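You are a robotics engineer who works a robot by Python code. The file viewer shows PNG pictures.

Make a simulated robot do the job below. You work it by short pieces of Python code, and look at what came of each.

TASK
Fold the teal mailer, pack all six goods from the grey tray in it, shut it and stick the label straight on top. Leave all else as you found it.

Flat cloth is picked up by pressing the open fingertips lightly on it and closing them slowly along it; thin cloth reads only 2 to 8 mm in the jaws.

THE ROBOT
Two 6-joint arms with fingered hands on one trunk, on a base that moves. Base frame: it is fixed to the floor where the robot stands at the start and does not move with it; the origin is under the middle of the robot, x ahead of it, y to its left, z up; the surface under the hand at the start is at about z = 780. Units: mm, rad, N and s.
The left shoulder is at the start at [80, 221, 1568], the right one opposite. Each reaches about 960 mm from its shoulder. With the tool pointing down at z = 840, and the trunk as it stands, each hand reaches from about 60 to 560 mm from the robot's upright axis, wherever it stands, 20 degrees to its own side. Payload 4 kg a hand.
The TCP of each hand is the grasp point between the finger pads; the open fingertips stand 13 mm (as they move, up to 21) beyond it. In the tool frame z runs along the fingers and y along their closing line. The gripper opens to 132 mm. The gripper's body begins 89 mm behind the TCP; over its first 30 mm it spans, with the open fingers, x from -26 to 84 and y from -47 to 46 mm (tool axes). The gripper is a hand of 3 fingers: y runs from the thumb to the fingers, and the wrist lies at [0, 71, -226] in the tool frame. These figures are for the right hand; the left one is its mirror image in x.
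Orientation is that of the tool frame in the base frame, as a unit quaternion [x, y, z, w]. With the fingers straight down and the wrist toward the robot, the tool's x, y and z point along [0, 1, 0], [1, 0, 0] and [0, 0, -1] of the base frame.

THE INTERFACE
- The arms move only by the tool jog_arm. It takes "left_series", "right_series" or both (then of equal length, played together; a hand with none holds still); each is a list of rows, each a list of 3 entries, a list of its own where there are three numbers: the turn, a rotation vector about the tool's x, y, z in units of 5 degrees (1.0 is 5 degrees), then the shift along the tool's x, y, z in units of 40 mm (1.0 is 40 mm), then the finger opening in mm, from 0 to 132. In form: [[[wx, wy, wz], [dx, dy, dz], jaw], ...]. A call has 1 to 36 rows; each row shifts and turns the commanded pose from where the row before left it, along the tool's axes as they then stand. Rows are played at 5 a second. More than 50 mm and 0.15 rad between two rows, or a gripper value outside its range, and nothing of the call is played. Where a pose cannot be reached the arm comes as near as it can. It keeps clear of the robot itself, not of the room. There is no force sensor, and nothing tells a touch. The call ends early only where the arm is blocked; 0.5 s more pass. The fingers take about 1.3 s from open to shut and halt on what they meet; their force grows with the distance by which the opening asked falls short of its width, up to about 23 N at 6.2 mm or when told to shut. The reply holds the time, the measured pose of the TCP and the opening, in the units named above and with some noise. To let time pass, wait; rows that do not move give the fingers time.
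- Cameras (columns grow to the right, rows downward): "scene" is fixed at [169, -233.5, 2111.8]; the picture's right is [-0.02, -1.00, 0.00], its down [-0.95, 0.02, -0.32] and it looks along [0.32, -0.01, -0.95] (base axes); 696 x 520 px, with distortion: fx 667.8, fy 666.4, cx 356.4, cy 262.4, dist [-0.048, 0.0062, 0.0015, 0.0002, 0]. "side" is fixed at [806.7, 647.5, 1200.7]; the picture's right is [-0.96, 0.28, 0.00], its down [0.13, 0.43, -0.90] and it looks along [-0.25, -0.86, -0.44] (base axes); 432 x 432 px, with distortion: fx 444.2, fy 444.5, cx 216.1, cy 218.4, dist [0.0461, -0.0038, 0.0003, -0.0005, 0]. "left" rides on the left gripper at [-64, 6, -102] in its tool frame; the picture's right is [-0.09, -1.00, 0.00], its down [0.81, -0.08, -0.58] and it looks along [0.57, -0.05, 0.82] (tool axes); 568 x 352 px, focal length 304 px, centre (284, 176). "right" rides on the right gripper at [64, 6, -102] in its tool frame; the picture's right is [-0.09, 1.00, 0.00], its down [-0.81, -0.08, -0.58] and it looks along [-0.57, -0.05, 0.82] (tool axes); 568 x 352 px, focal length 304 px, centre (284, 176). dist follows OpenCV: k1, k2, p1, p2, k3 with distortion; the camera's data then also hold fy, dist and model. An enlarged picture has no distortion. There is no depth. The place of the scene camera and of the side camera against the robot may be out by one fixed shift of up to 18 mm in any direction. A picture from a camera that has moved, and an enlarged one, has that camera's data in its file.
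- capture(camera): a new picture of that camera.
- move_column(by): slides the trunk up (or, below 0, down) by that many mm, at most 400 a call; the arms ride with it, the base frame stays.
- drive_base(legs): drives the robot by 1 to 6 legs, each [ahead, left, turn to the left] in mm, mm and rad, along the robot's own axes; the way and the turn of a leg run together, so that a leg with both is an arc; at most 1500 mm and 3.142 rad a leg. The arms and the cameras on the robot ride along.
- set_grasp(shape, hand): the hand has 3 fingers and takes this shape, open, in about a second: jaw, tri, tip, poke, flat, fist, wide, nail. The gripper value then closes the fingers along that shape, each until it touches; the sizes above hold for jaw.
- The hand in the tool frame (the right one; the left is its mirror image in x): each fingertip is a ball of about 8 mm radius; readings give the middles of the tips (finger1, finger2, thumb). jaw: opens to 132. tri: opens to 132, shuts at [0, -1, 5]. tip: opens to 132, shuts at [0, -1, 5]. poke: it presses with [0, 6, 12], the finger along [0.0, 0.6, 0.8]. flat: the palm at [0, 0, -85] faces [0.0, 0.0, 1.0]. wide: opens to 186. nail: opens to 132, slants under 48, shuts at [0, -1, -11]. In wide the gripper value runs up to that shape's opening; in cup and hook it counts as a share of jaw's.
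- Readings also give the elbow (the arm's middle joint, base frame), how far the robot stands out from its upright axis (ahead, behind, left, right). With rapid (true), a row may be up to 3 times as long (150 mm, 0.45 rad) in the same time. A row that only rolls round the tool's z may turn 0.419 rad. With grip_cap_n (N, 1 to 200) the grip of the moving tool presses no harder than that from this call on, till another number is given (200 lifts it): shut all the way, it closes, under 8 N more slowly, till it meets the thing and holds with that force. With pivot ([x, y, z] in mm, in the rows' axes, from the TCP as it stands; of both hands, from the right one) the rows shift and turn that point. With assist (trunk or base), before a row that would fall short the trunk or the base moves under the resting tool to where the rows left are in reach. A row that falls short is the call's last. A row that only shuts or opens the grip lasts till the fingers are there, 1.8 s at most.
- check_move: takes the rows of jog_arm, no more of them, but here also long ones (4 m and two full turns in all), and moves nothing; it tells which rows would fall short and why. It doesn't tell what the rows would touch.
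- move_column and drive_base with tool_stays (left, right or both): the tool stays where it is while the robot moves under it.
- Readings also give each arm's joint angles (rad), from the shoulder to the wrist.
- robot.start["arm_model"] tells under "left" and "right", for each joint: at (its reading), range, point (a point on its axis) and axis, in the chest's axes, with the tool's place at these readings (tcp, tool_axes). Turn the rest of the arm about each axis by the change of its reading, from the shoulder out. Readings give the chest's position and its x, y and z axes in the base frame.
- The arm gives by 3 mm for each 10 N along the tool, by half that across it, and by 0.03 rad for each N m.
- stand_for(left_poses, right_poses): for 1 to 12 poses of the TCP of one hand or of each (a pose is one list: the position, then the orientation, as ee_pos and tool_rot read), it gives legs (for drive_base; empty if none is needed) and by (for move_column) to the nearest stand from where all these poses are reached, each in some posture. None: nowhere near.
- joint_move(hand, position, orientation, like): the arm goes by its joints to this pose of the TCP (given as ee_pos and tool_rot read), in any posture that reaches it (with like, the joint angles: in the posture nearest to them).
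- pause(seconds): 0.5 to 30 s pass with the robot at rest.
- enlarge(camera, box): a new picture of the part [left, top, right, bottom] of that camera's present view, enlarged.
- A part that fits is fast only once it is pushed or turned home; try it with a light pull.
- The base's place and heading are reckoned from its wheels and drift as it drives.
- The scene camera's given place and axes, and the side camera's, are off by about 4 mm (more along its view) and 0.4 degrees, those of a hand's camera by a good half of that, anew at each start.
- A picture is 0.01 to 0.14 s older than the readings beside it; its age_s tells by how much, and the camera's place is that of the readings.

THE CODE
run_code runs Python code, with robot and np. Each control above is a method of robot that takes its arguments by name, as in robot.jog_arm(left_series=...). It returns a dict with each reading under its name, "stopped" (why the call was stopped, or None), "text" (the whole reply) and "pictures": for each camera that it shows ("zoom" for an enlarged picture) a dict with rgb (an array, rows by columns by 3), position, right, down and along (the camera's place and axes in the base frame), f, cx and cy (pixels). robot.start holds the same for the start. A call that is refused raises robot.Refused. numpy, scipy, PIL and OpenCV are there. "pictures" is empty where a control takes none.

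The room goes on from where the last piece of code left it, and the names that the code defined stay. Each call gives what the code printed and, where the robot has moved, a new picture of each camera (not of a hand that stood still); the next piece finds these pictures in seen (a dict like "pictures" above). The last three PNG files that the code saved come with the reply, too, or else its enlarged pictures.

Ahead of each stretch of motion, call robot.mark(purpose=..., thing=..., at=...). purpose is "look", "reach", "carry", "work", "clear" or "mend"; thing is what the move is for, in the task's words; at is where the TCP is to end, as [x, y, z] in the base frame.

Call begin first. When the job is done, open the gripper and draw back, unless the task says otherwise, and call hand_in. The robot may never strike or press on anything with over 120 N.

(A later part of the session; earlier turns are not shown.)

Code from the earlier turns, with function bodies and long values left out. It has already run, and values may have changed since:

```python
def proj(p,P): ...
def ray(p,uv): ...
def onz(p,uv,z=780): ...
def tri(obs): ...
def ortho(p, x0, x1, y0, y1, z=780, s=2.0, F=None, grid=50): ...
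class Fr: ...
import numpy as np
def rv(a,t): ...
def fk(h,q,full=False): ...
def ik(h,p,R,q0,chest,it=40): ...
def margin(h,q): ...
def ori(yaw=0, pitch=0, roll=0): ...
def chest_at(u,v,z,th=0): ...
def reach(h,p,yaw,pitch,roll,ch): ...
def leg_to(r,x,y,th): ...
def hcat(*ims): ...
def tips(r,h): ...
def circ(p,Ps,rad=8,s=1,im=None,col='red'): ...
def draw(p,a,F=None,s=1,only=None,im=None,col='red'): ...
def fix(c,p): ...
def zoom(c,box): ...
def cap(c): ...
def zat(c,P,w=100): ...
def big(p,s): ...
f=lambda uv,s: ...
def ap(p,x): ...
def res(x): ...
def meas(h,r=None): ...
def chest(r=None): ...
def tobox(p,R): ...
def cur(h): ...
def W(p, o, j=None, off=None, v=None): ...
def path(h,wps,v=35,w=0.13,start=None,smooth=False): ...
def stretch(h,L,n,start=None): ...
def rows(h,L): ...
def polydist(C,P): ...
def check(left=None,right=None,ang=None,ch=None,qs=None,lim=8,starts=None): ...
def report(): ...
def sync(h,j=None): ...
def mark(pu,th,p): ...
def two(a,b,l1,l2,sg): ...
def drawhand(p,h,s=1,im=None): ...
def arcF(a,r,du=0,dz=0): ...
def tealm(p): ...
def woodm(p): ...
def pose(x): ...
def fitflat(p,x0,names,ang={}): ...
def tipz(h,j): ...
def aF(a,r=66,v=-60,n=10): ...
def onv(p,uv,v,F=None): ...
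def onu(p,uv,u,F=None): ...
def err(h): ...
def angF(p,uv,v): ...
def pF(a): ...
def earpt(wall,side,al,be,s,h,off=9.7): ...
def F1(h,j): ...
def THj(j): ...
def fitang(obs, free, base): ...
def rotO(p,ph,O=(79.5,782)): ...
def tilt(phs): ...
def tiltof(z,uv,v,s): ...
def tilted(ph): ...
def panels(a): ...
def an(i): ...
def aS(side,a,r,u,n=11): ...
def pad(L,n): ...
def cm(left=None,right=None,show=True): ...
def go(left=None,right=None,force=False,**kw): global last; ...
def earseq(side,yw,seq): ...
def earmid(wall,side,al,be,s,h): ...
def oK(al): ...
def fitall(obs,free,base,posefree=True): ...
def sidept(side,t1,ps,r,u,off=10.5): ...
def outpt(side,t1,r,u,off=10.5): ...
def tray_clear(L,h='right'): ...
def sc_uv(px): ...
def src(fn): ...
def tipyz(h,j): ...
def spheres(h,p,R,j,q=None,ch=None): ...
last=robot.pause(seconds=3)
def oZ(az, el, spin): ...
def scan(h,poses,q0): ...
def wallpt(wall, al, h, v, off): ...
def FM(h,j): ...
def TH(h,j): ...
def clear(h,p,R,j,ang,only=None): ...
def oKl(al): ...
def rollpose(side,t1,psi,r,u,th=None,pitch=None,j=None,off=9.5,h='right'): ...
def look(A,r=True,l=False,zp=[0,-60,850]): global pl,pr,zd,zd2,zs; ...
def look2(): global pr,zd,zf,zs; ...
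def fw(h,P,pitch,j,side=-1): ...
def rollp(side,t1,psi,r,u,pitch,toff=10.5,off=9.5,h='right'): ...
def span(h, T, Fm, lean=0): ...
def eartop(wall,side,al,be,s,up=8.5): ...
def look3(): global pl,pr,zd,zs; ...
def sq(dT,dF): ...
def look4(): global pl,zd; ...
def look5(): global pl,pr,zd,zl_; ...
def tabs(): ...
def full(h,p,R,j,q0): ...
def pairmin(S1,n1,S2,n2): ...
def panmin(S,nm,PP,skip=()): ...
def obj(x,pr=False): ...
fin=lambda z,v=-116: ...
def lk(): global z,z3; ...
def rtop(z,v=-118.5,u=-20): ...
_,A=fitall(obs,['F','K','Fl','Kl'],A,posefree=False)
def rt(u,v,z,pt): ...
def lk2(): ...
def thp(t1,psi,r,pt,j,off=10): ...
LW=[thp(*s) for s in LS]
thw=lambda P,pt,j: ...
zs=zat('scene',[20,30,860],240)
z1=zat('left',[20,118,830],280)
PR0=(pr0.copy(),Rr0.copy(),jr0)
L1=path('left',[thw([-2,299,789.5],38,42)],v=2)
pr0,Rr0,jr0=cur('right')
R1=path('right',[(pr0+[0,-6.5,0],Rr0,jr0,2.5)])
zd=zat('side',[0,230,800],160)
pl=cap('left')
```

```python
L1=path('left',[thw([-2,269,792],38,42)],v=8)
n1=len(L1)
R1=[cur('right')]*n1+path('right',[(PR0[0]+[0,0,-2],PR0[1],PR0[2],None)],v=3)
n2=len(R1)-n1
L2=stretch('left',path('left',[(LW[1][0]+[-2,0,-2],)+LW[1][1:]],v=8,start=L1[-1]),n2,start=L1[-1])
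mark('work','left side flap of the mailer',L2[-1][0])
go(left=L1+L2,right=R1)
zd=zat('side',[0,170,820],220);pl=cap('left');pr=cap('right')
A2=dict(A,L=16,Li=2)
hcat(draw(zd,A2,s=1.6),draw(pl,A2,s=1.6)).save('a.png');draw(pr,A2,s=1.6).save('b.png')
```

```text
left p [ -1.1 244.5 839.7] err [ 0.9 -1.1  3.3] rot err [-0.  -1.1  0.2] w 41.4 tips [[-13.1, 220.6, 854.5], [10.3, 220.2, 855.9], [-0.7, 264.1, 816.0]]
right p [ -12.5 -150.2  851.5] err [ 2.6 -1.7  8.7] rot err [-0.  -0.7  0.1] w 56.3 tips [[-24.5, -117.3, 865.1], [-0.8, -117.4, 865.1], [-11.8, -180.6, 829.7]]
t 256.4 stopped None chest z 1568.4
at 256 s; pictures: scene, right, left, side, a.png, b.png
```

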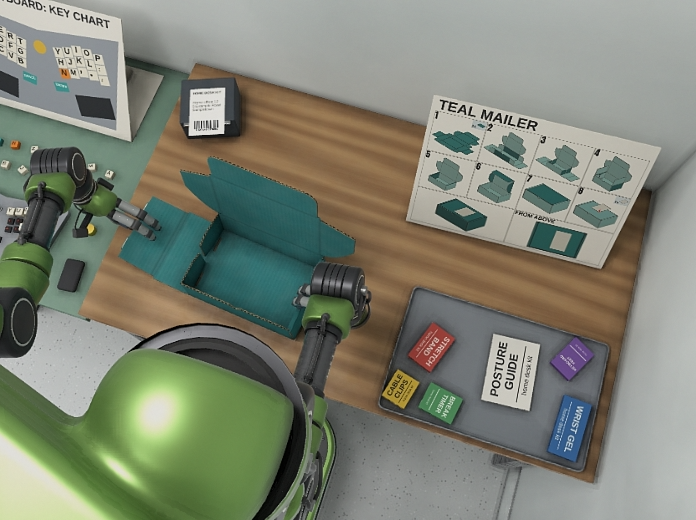

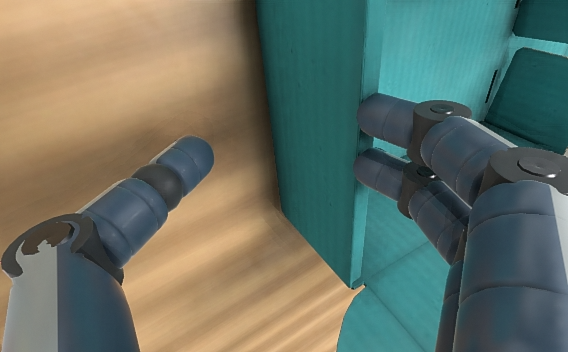

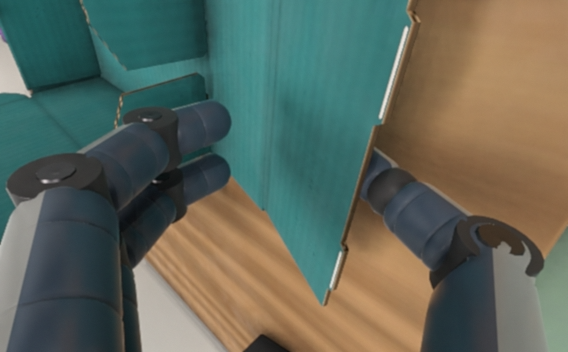

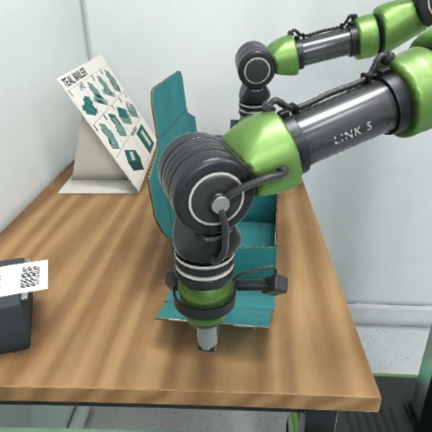

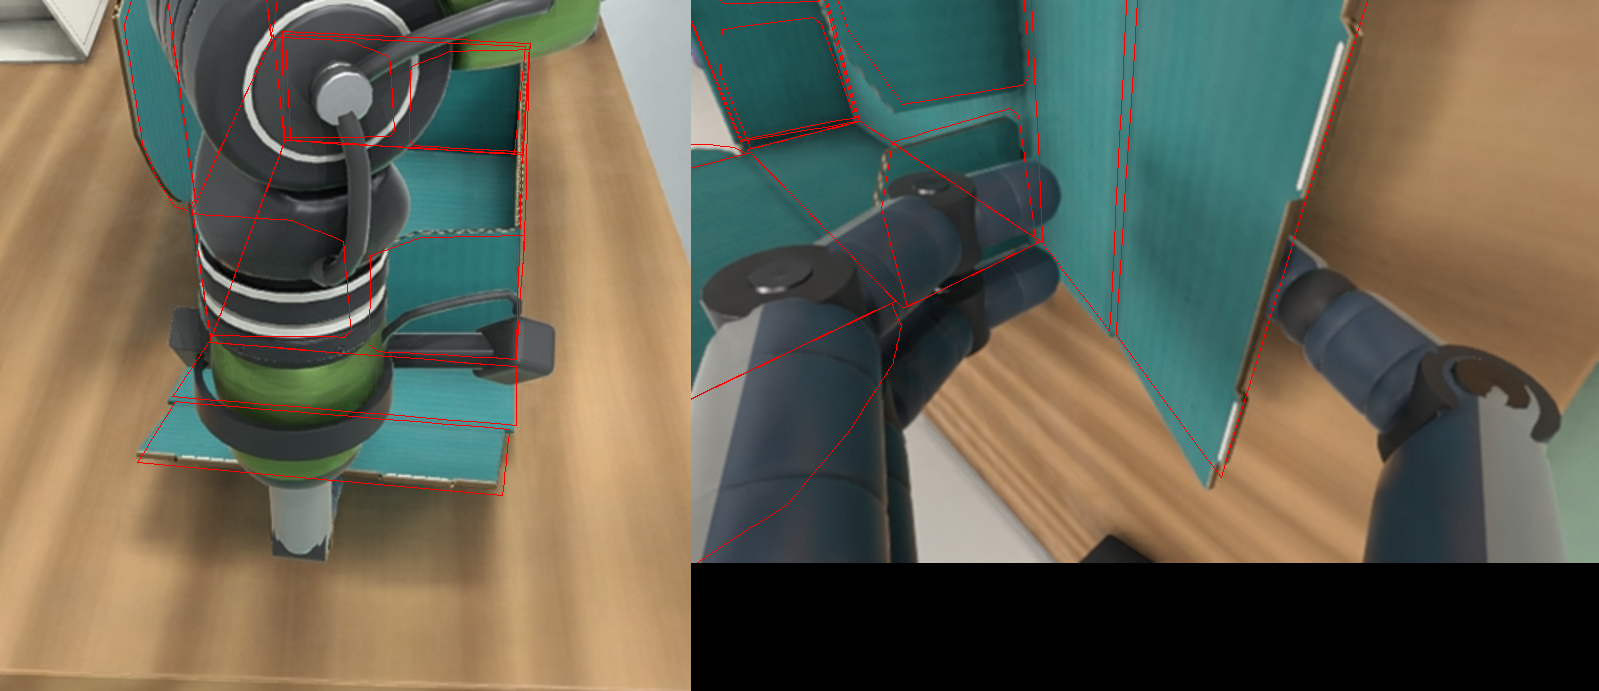

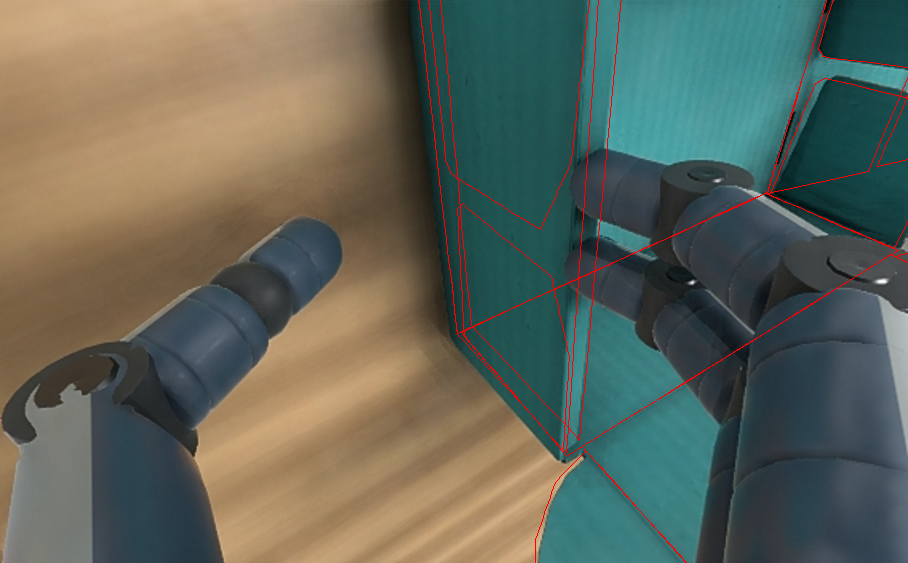

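```python
LO=np.array([-1,1,-3.])
L1=path('left',[(w[0]+LO,)+w[1:] for w in LW[2:7]],v=16,w=0.1)
mark('work','left side flap of the mailer',L1[-1][0])
go(left=L1)
zd=zat('side',[0,150,860],220);pl=cap('left');pr=cap('right');zs=zat('scene',[0,60,860],240)
A2=dict(A,L=70,Li=14)
hcat(draw(zd,A2,s=1.6),draw(pl,A2,s=1.6)).save('a.png');hcat(draw(zs,A2,s=1.2),draw(pr,A2,s=1.4)).save('b.png')
```

```text
left p [ -1.2 161.8 937.8] err [-0.2 -0.5  4.7] rot err [ 0.2 -1.1  0.3] w 32.0 tips [[-13.7, 150.5, 960.4], [10.2, 150.9, 959.5], [-1.6, 164.9, 911.0]]
right p [ -12.8 -151.6  850.3] err [ 2.2 -3.2  7.5] rot err [-0.2 -0.5  0. ] w 57.7 tips [[-24.6, -117.6, 864.8], [-0.9, -117.1, 864.2], [-12.3, -182.2, 828.5]]
t 259.1 stopped None chest z 1568.4
at 259 s; pictures: scene, left, side, a.png, b.png
```

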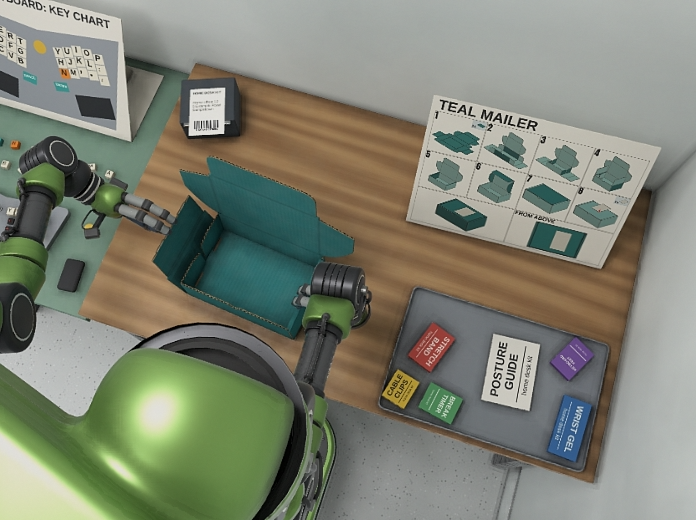

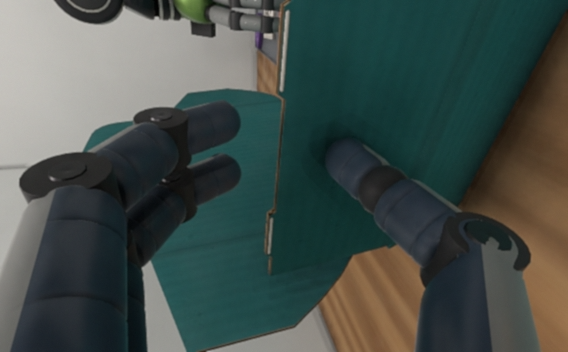

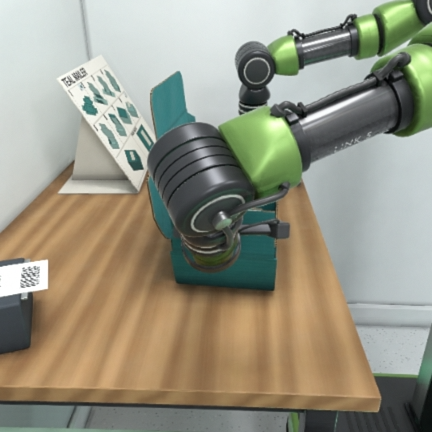

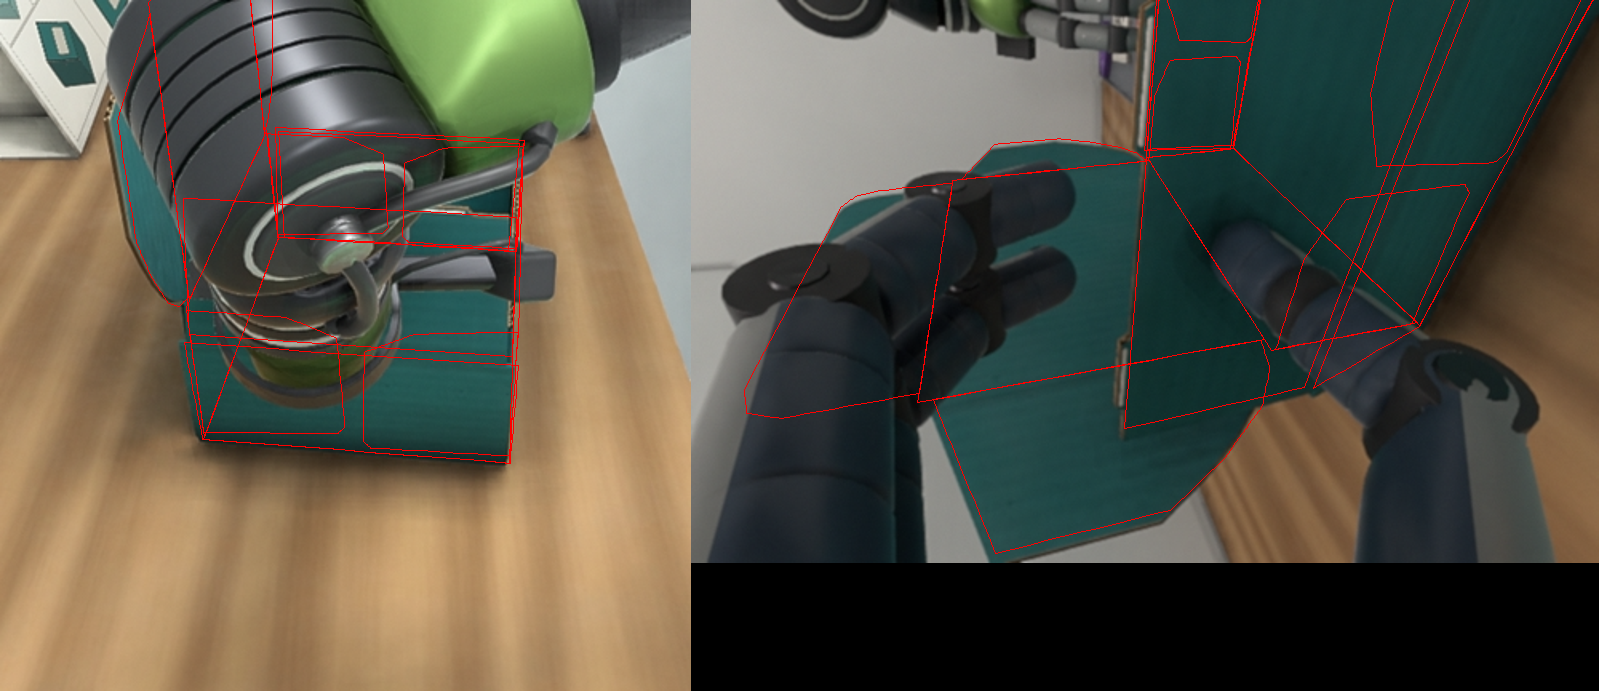

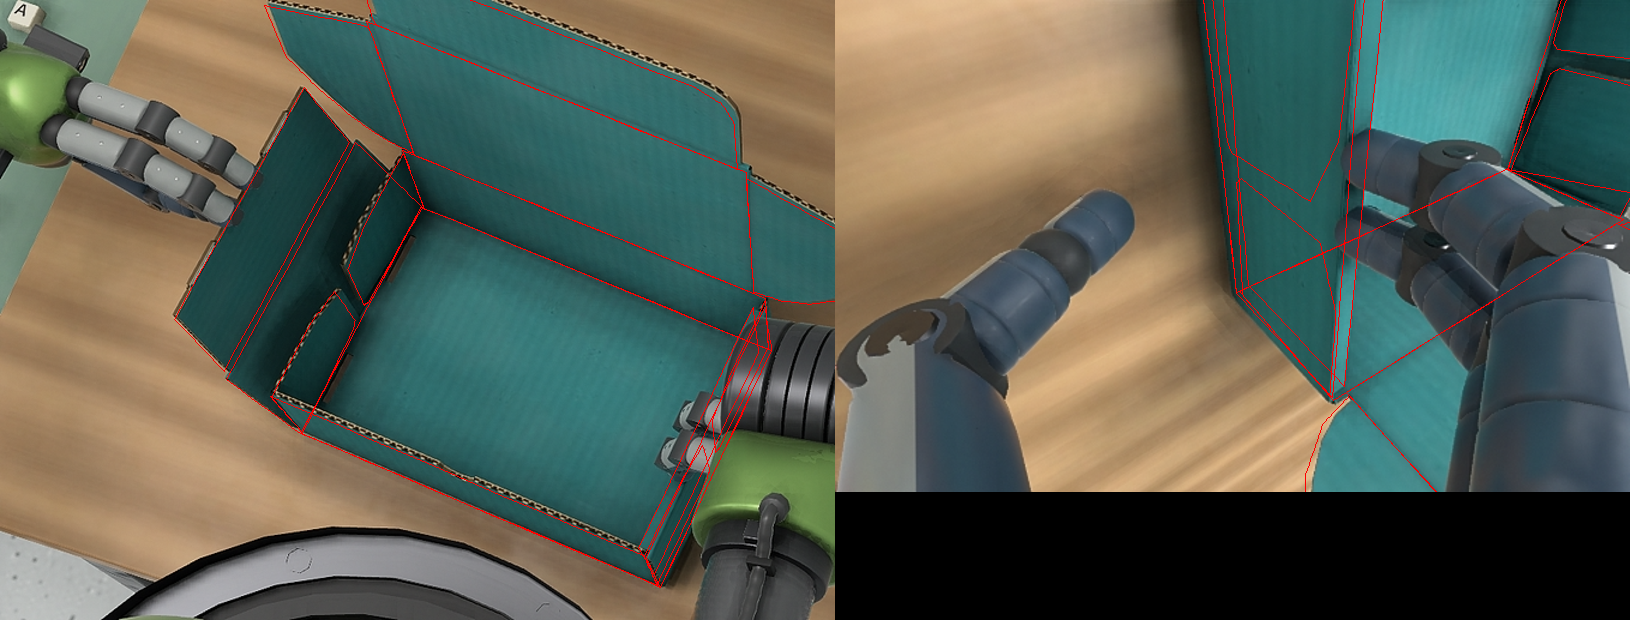

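```python
RS=[(88,22,61,76,12),(88,40,60,66,12),(88,62,60,54,12),(87,85,60,42,12),(87,105,60,32,12),(87,120,60,25,12),(87,135,60,18,11.5),(88,155,60,10,11),(89,172,60,3,10.5)]
q=np.array(last['left_joint angles']);ch=chest()
for t1,ps,r,pt,to_ in RS:
    p,R,j,_=rollp(1,t1,ps,r,0,pt,to_,h='left')
    S,nm,mg,e,q=full('left',p,R,j,q)
    c=clear('left',p,R,j,dict(A,L=t1,Li=ps))
    Sx=[k for k in range(len(S)) if 'tip' not in nm[k]]
    d=polydist(S[Sx,:3],panels(dict(A,L=t1,Li=ps))['Li'])-S[Sx,3]-1.5
    print(ps,'j %.0f'%j,'th',(p+R@TH('left',j)).round(0),'F',(p+R@FM('left',j)).round(0),'mg %.2f e %.3f'%(mg,e),'Li',round(d.min(),1),nm[Sx[d.argmin()]],{k:(round(v[0]),v[1]) for k,v in c.items() if v[0]<30 and k not in('Li',)})
```

```text
22 j 82 th [ -0. 134. 832.] F [  0. 109. 928.] mg 0.63 e 0.000 Li 10.2 f1d {'Fl': (4, 'thtip'), 'Kl': (8, 'thtip'), 'L': (2, 'thtip')}
40 j 86 th [ -0. 133. 826.] F [  0.  91. 920.] mg 0.66 e 0.000 Li 10.5 f1d {'Fl': (4, 'thtip'), 'Kl': (8, 'thtip'), 'L': (2, 'thtip')}
62 j 86 th [ -0. 133. 822.] F [  0.  72. 905.] mg 0.69 e 0.000 Li 10.4 f1d {'Fl': (4, 'thtip'), 'Kl': (7, 'thtip'), 'L': (2, 'thtip')}
85 j 80 th [ -0. 134. 820.] F [  0.  62. 884.] mg 0.69 e 0.000 Li 10.2 f1d {'Fl': (4, 'thtip'), 'Kl': (8, 'thtip'), 'L': (2, 'thtip')}
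105 j 71 th [ -0. 134. 816.] F [  0.  58. 862.] mg 0.67 e 0.000 Li 9.7 f1d {'base': (27, 'thtip'), 'Fl': (4, 'thtip'), 'Kl': (7, 'thtip'), 'L': (2, 'thtip'), 'table': (27, 'thtip')}
120 j 63 th [ -0. 133. 813.] F [  0.  61. 846.] mg 0.64 e 0.000 Li 9.3 f1d {'base': (24, 'thtip'), 'Fl': (4, 'thtip'), 'Kl': (7, 'thtip'), 'L': (2, 'thtip'), 'table': (24, 'thtip')}
135 j 52 th [ -0. 133. 810.] F [  0.  67. 831.] mg 0.60 e 0.000 Li 8.9 f1d {'base': (22, 'thtip'), 'Fl': (3, 'thtip'), 'Kl': (6, 'thtip'), 'L': (2, 'thtip'), 'table': (22, 'thtip')}
155 j 34 th [ -0. 131. 805.] F [  0.  81. 814.] mg 0.56 e 0.000 Li 8.2 f1d {'base': (17, 'thtip'), 'Fl': (2, 'thtip'), 'Kl': (5, 'thtip'), 'L': (1, 'thtip'), 'table': (17, 'thtip')}
172 j 17 th [ -0. 130. 803.] F [  0.  96. 804.] mg 0.51 e 0.000 Li 7.6 f2d {'base': (14, 'f1tip'), 'Fl': (1, 'thtip'), 'Kl': (4, 'thtip'), 'L': (1, 'thtip'), 'table': (14, 'thtip')}
at 259 s; pictures: none, as the robot has not moved
```

```python
def lr(t1,ps,r,pt,to_,u=0):
    w=rollp(1,t1,ps,r,u,pt,to_,h='left');return (w[0]+LO,)+w[1:]
LO=np.array([-1,0.5,-3.5])
wl=[(w[0]+LO,)+w[1:] for w in LW[7:]]+[lr(88,22,61,71,12),lr(88,40,60,60,12),lr(88,62,60,47,12)]
L1=path('left',wl,v=12,w=0.09)
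print(len(L1),[round(l[2]) for l in L1])
mark('work','left side wall of the mailer',L1[-1][0])
go(left=L1)
def lookL(A2):
    global zd,pl,pr,zs
    zd=zat('side',[0,130,860],180);pl=cap('left');pr=cap('right');zs=zat('scene',[0,70,860],170)
    hcat(draw(zd,A2,s=1.6),draw(pl,A2,s=1.6)).save('a.png');hcat(draw(zs,A2,s=1.2),draw(pr,A2,s=1.4)).save('b.png')
lookL(dict(A,L=88,Li=62))
```

```text
16 [32, 31, 29, 27, 24, 22, 24, 36, 47, 59, 62, 65, 69, 70, 71, 73]
left p [8.000e-01 1.060e+02 8.762e+02] err [ 1.8 -0.7  3.9] rot err [-0.1 -1.4  0.1] w 73.8 tips [[-11.7, 70.2, 906.1], [11.8, 71.9, 905.3], [2.3, 133.8, 841.1]]
right p [ -12.7 -151.7  850.1] err [ 2.4 -3.2  7.3] rot err [-0.2 -0.6 -0.1] w 58.0 tips [[-24.4, -115.8, 864.2], [-0.7, -117.2, 864.0], [-12.2, -182.2, 828.3]]
t 262.9 stopped None chest z 1568.3
at 263 s; pictures: scene, left, side, a.png, b.png
```

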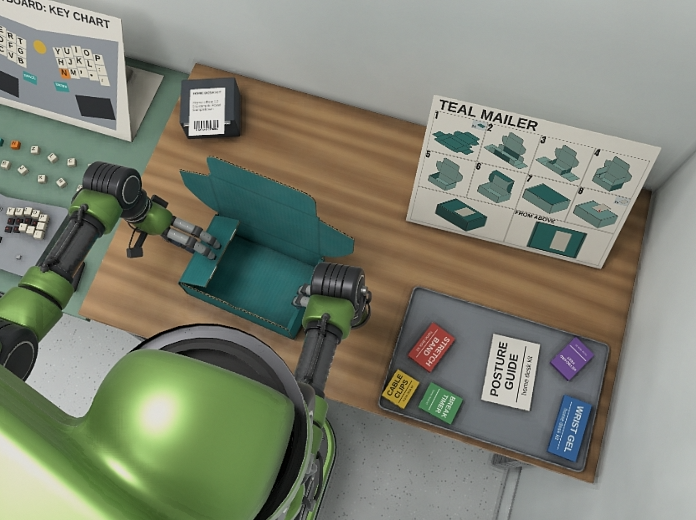

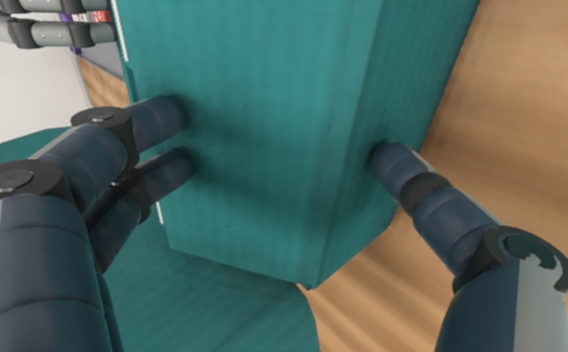

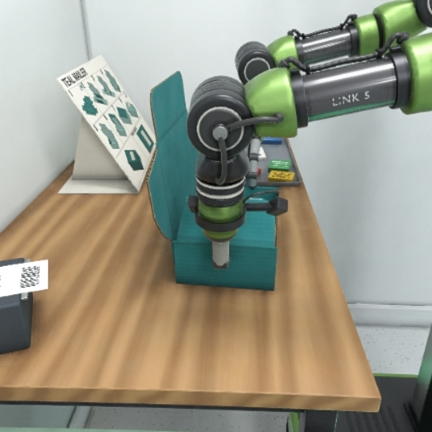

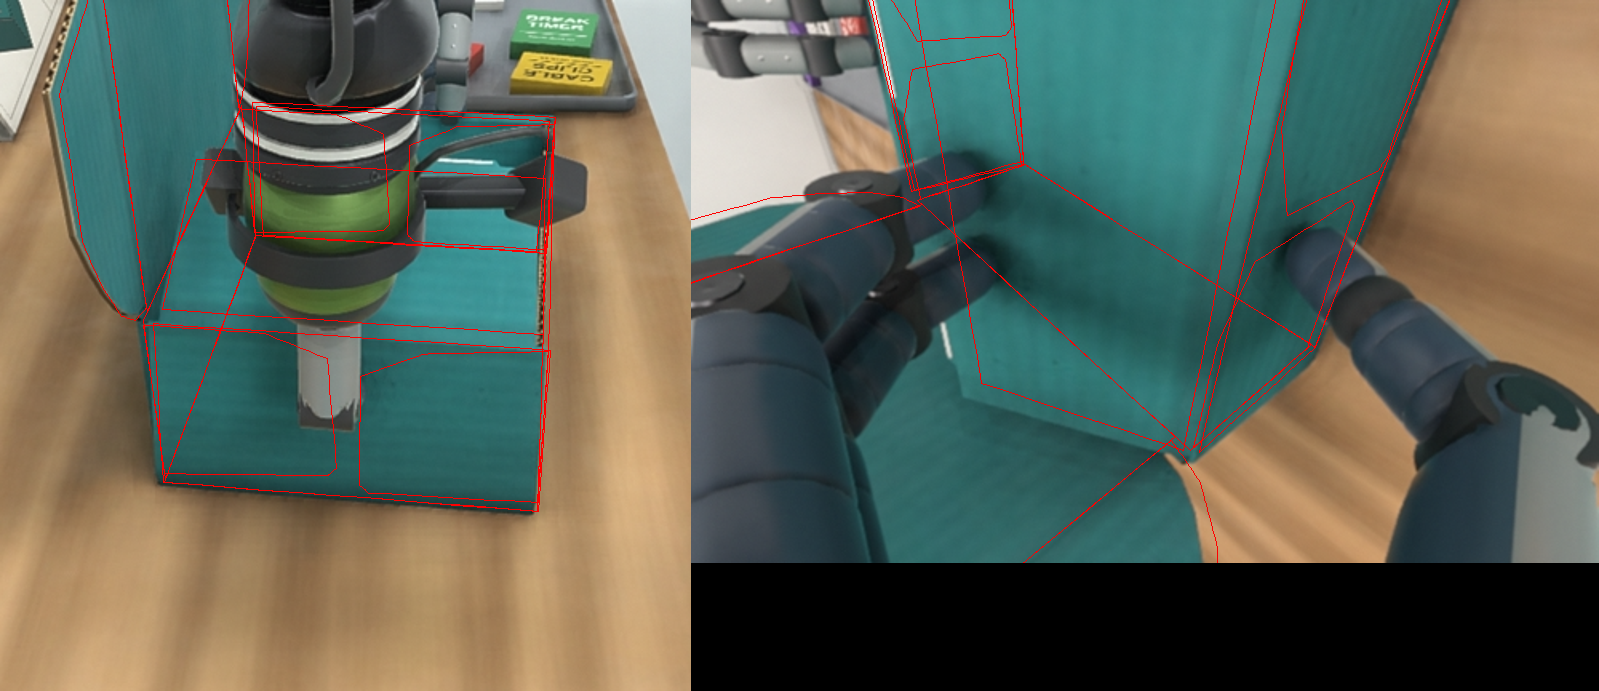

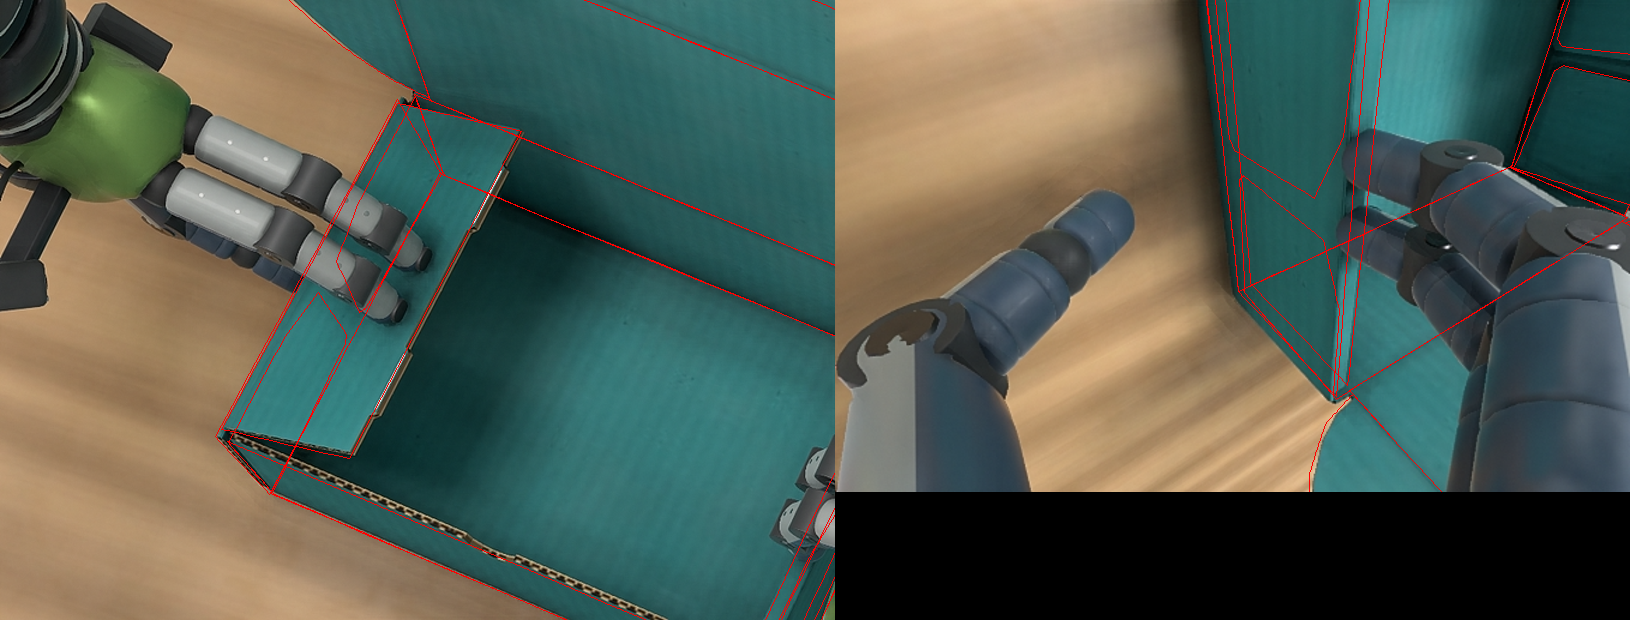

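```python
z1=zat('side',[-78,90,870],72);z2=zat('side',[80,100,870],72);z3=zat('scene',[-75,100,865],70)
hcat(big(z1,1.6),big(z2,1.6)).save('a.png');big(z3,1.4).save('b.png')
```

```text
at 263 s; pictures: a.png, b.png
```

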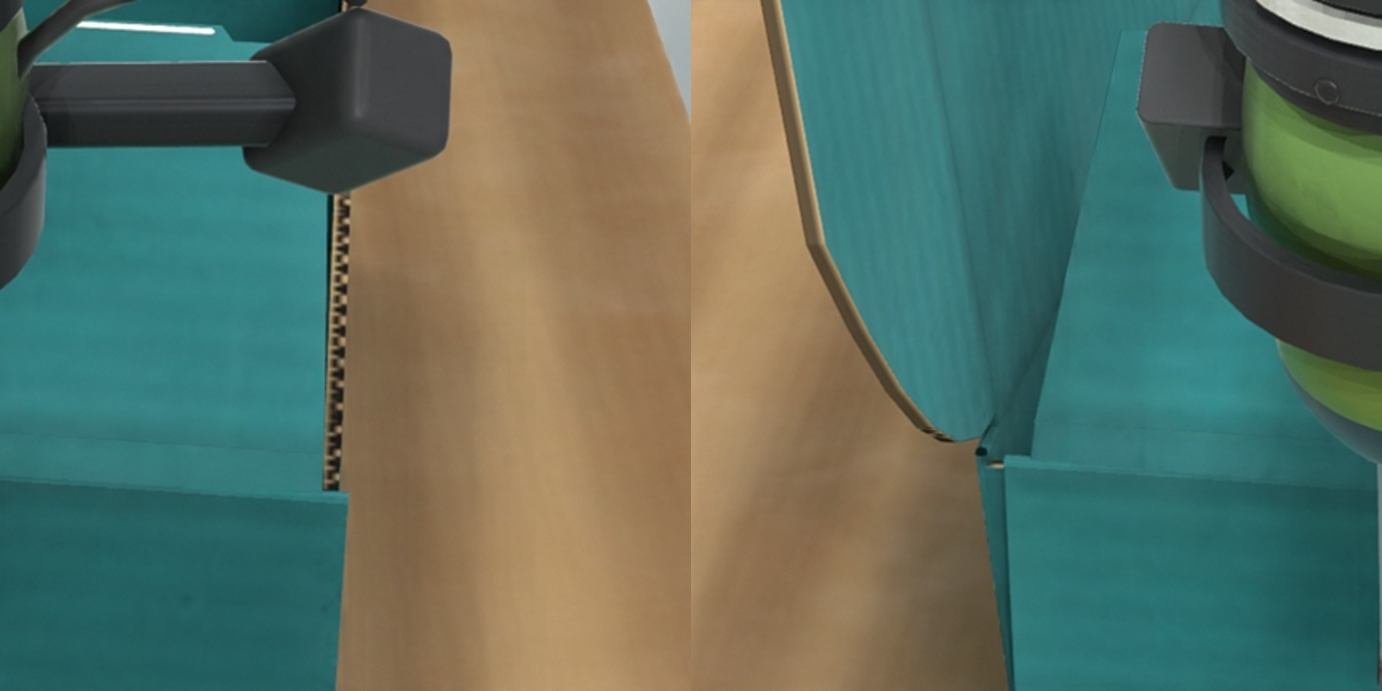

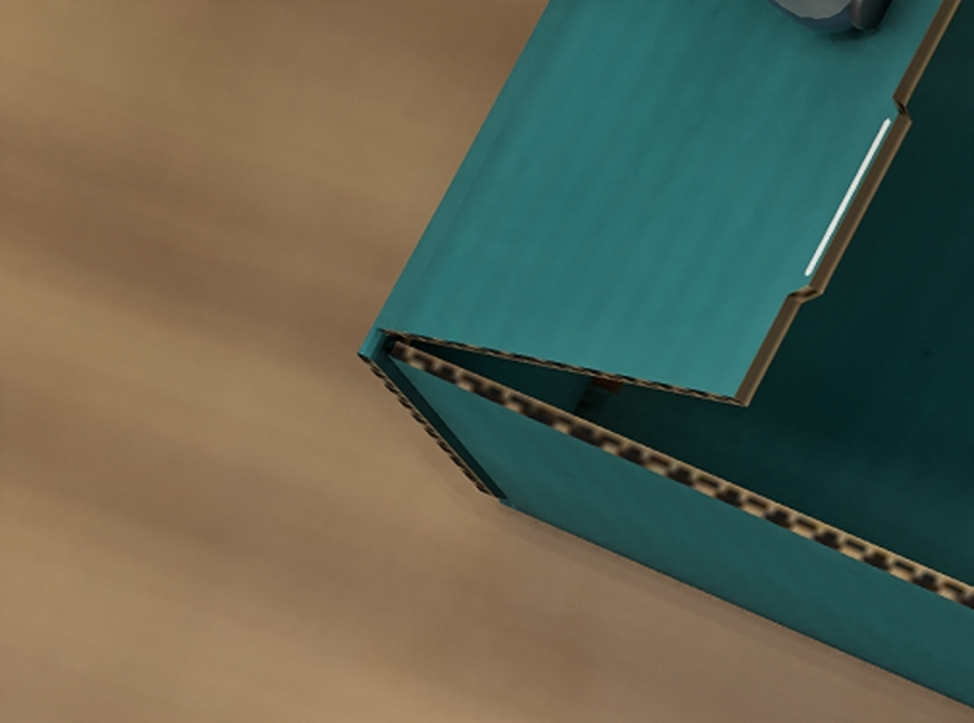

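```python
wl=[lr(87.5,78,60,39,12),lr(87,94,60,31,12),lr(87,110,60,24,12)]
L1=path('left',wl,v=9,w=0.07)
mark('work','left side wall of the mailer',L1[-1][0])
go(left=L1)
lookL(dict(A,L=87,Li=110))
```

```text
left p [6.000e-01 9.780e+01 8.468e+02] err [ 1.6 -0.5  5.6] rot err [ 0.2 -0.9  0. ] w 56.9 tips [[-11.3, 63.0, 857.1], [11.8, 63.1, 857.1], [0.4, 129.9, 828.2]]
right p [ -12.7 -152.   850.5] err [ 2.4 -3.5  7.7] rot err [-0.  -0.6 -0. ] w 57.6 tips [[-24.7, -117.3, 863.9], [-0.7, -117.5, 864.5], [-12.1, -182.5, 828.7]]
t 264.8 stopped None chest z 1568.3
at 265 s; pictures: scene, left, side, a.png, b.png
```

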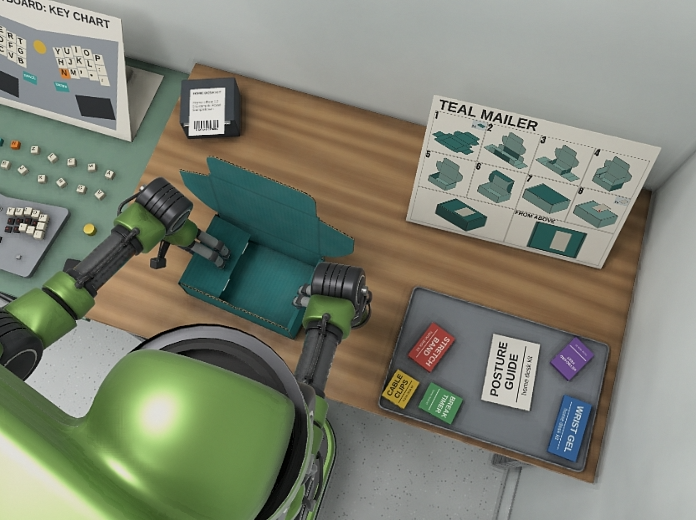

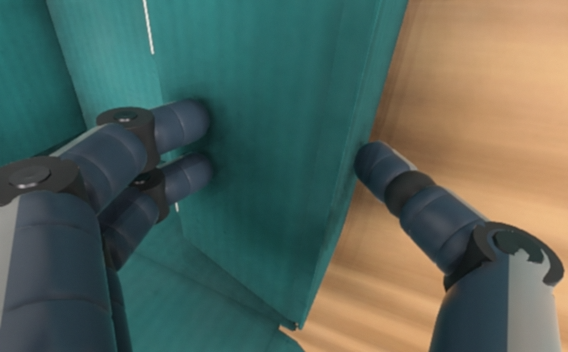

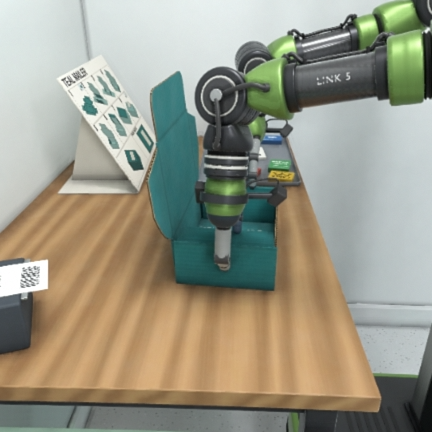

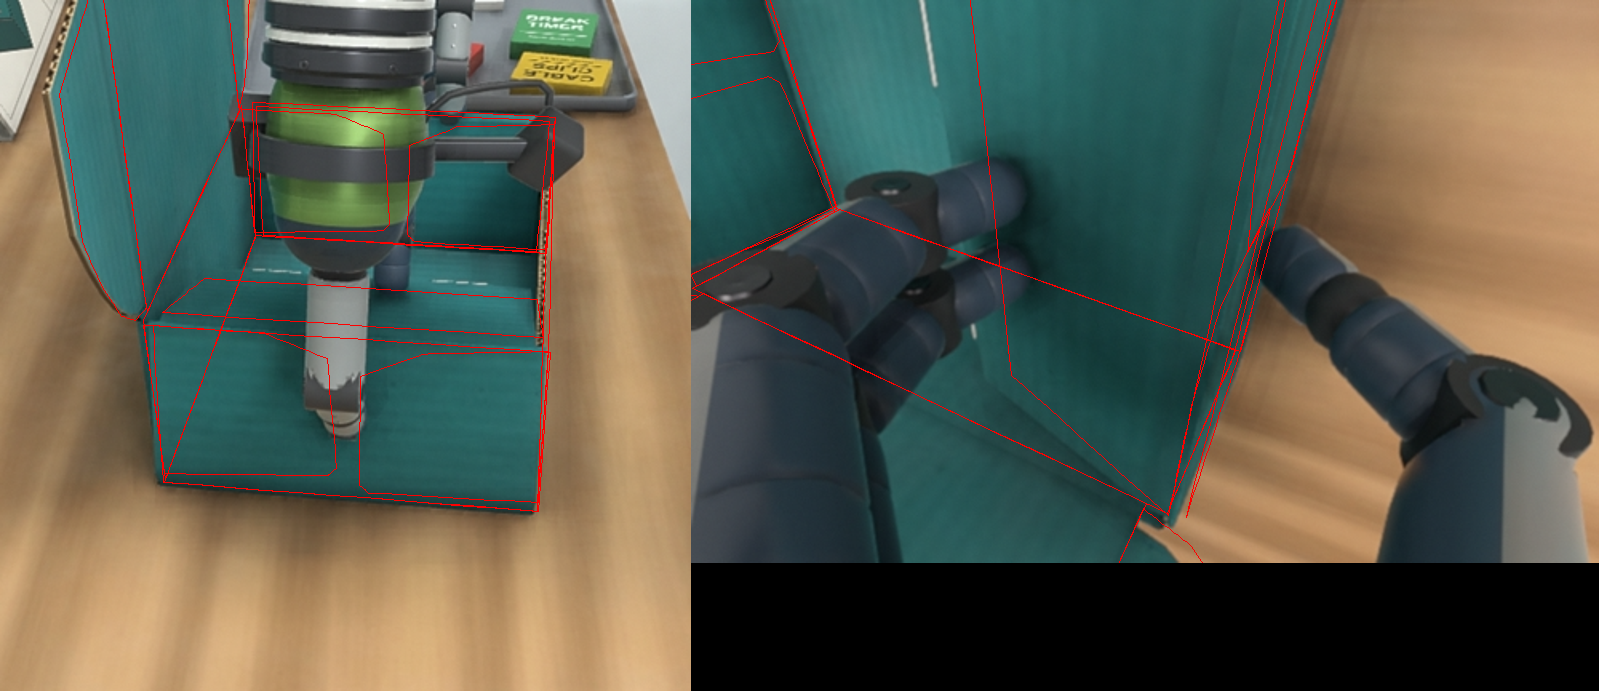

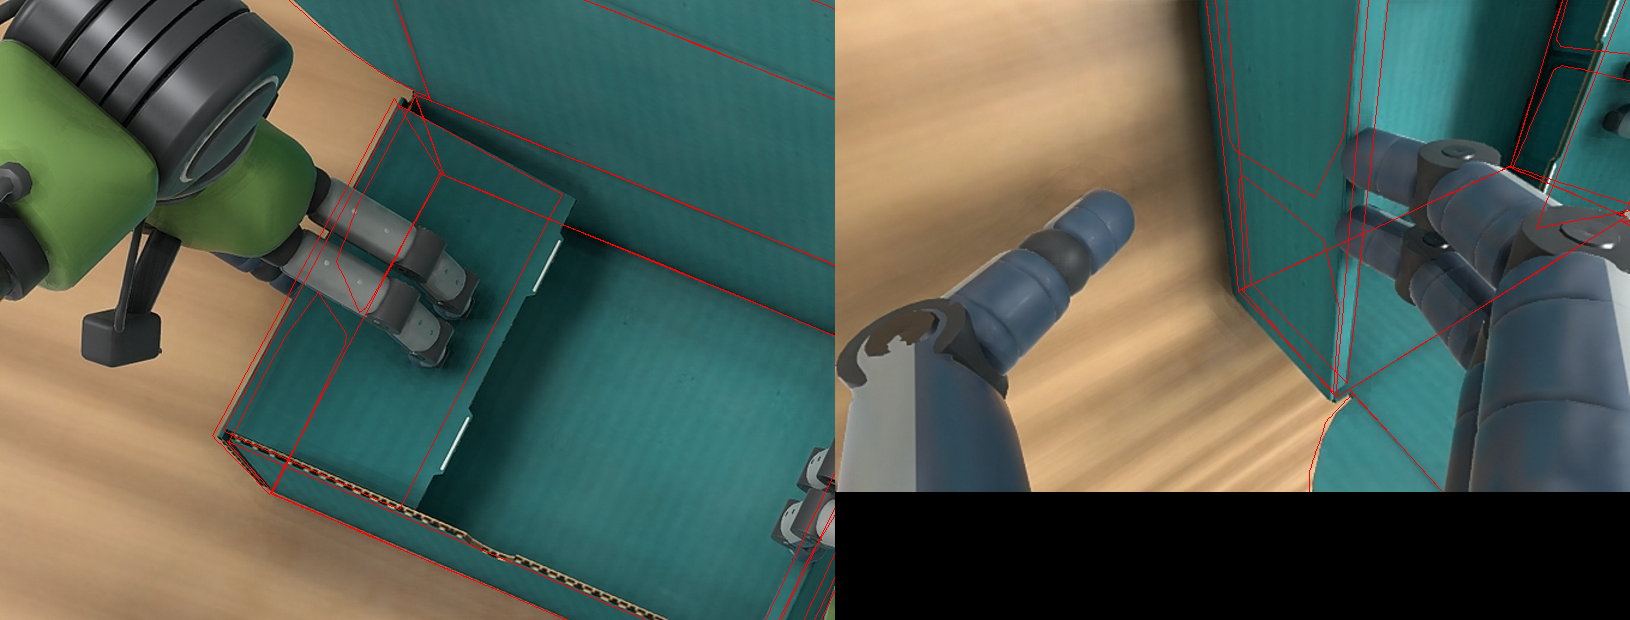

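```python
print(cur('left')[2])
wl=[lr(87.5,122,60,19,12),lr(88,134,60,14,11.5),lr(88,146,60,10,11.5)]
L1=path('left',wl,v=8,w=0.06)
print([round(l[2]) for l in L1])
mark('work','left side wall of the mailer',L1[-1][0])
go(left=L1)
lookL(dict(A,L=88,Li=146))
```

```text
64.99150143033954
[62, 59, 55, 51, 47, 42]
left p [8.000e-01 1.024e+02 8.231e+02] err [ 1.8 -1.3  6.3] rot err [ 0.3 -1.1 -0.2] w 40.8 tips [[-11.3, 74.7, 822.6], [12.9, 74.5, 822.5], [0.9, 129.9, 814.7]]
right p [ -12.7 -151.5  850.5] err [ 2.4 -3.   7.7] rot err [-0.  -0.6 -0.2] w 57.4 tips [[-24.7, -116.7, 863.9], [-0.7, -117.0, 864.5], [-12.2, -181.9, 828.7]]
t 266.7 stopped None chest z 1568.3
at 267 s; pictures: scene, left, side, a.png, b.png
```

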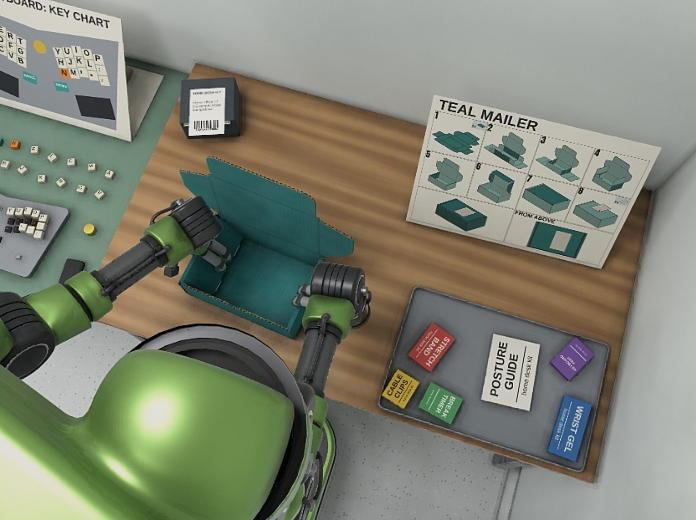

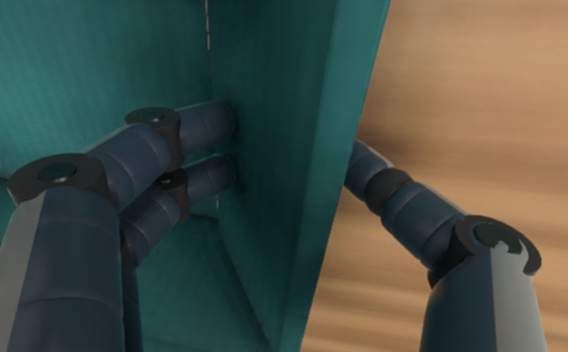

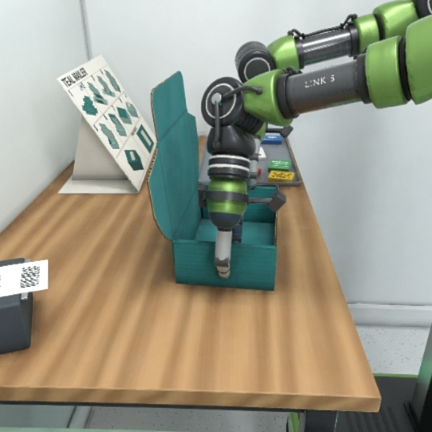

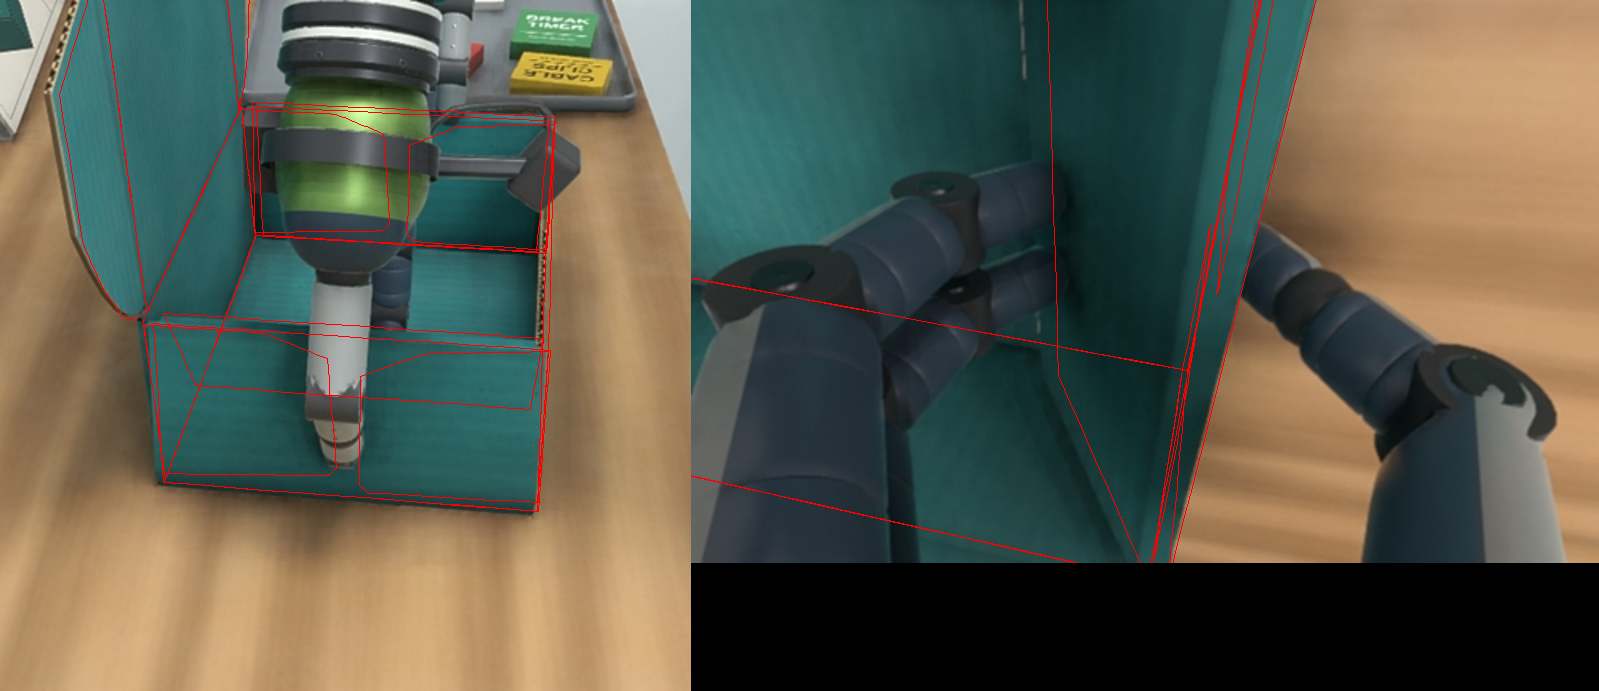

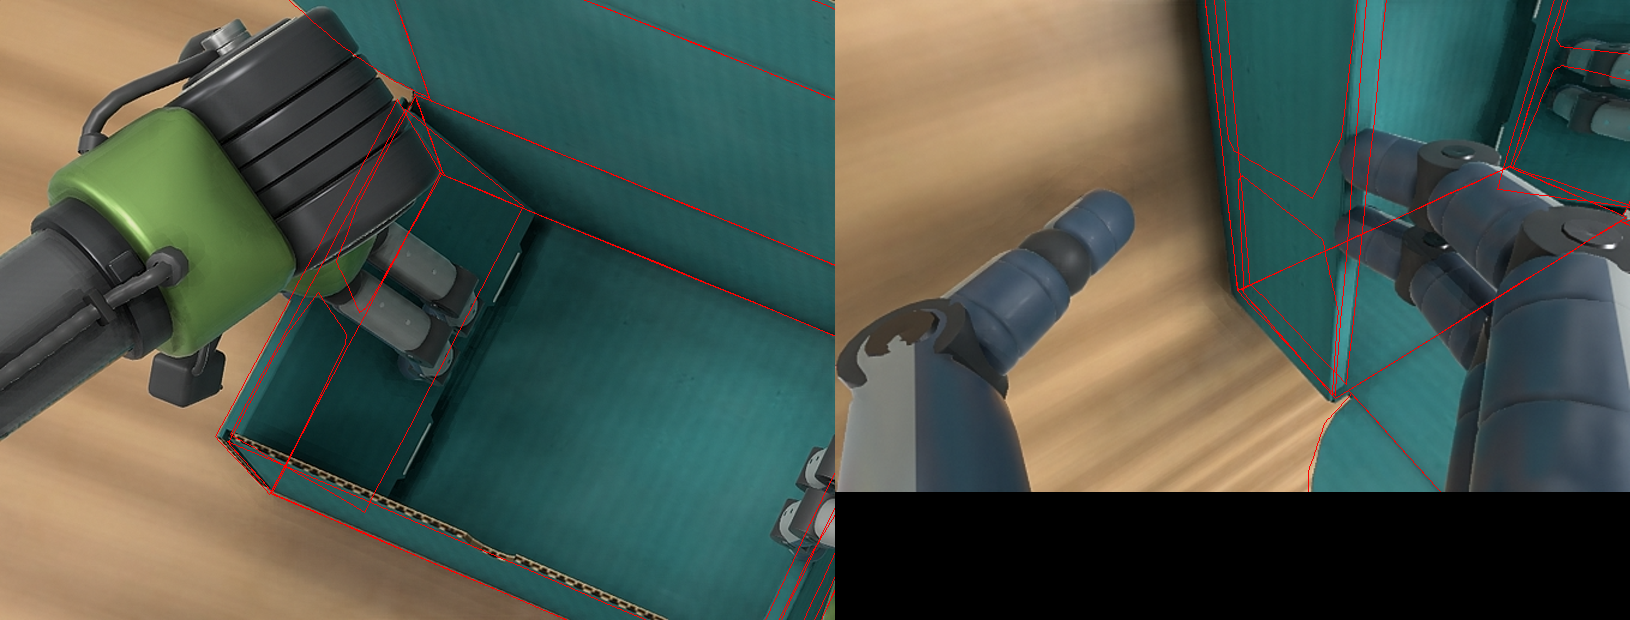

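```python
wl=[lr(88.5,156,59,7,11),lr(89,166,58,4,10.5),lr(89.5,176,57,2,10)]
L1=path('left',wl,v=5,w=0.06)
print([round(l[2]) for l in L1])
mark('work','left side wall of the mailer',L1[-1][0])
go(left=L1)
print([l for l in last['text'].split('\n') if not any(l.startswith(k) for k in('left','right','t:','trunk','robot x','stands','chest'))])
lookL(dict(A,L=89.5,Li=176))
```

```text
[38, 33, 28, 23, 12]
left p [  2.5 111.4 815.3] err [ 3.5 -3.7  8.6] rot err [-0.4 -1.4 -0.3] w 27.5 tips [[-9.2, 93.0, 813.0], [14.5, 92.9, 813.9], [2.2, 128.0, 813.1]]
right p [ -12.7 -152.7  849.6] err [ 2.4 -4.2  6.8] rot err [-0.1 -0.6 -0.2] w 57.7 tips [[-24.7, -117.9, 863.0], [-0.7, -118.2, 863.5], [-12.2, -183.2, 827.8]]
t 268.6 stopped None chest z 1567.6
[]
at 269 s; pictures: scene, left, side, a.png, b.png
```

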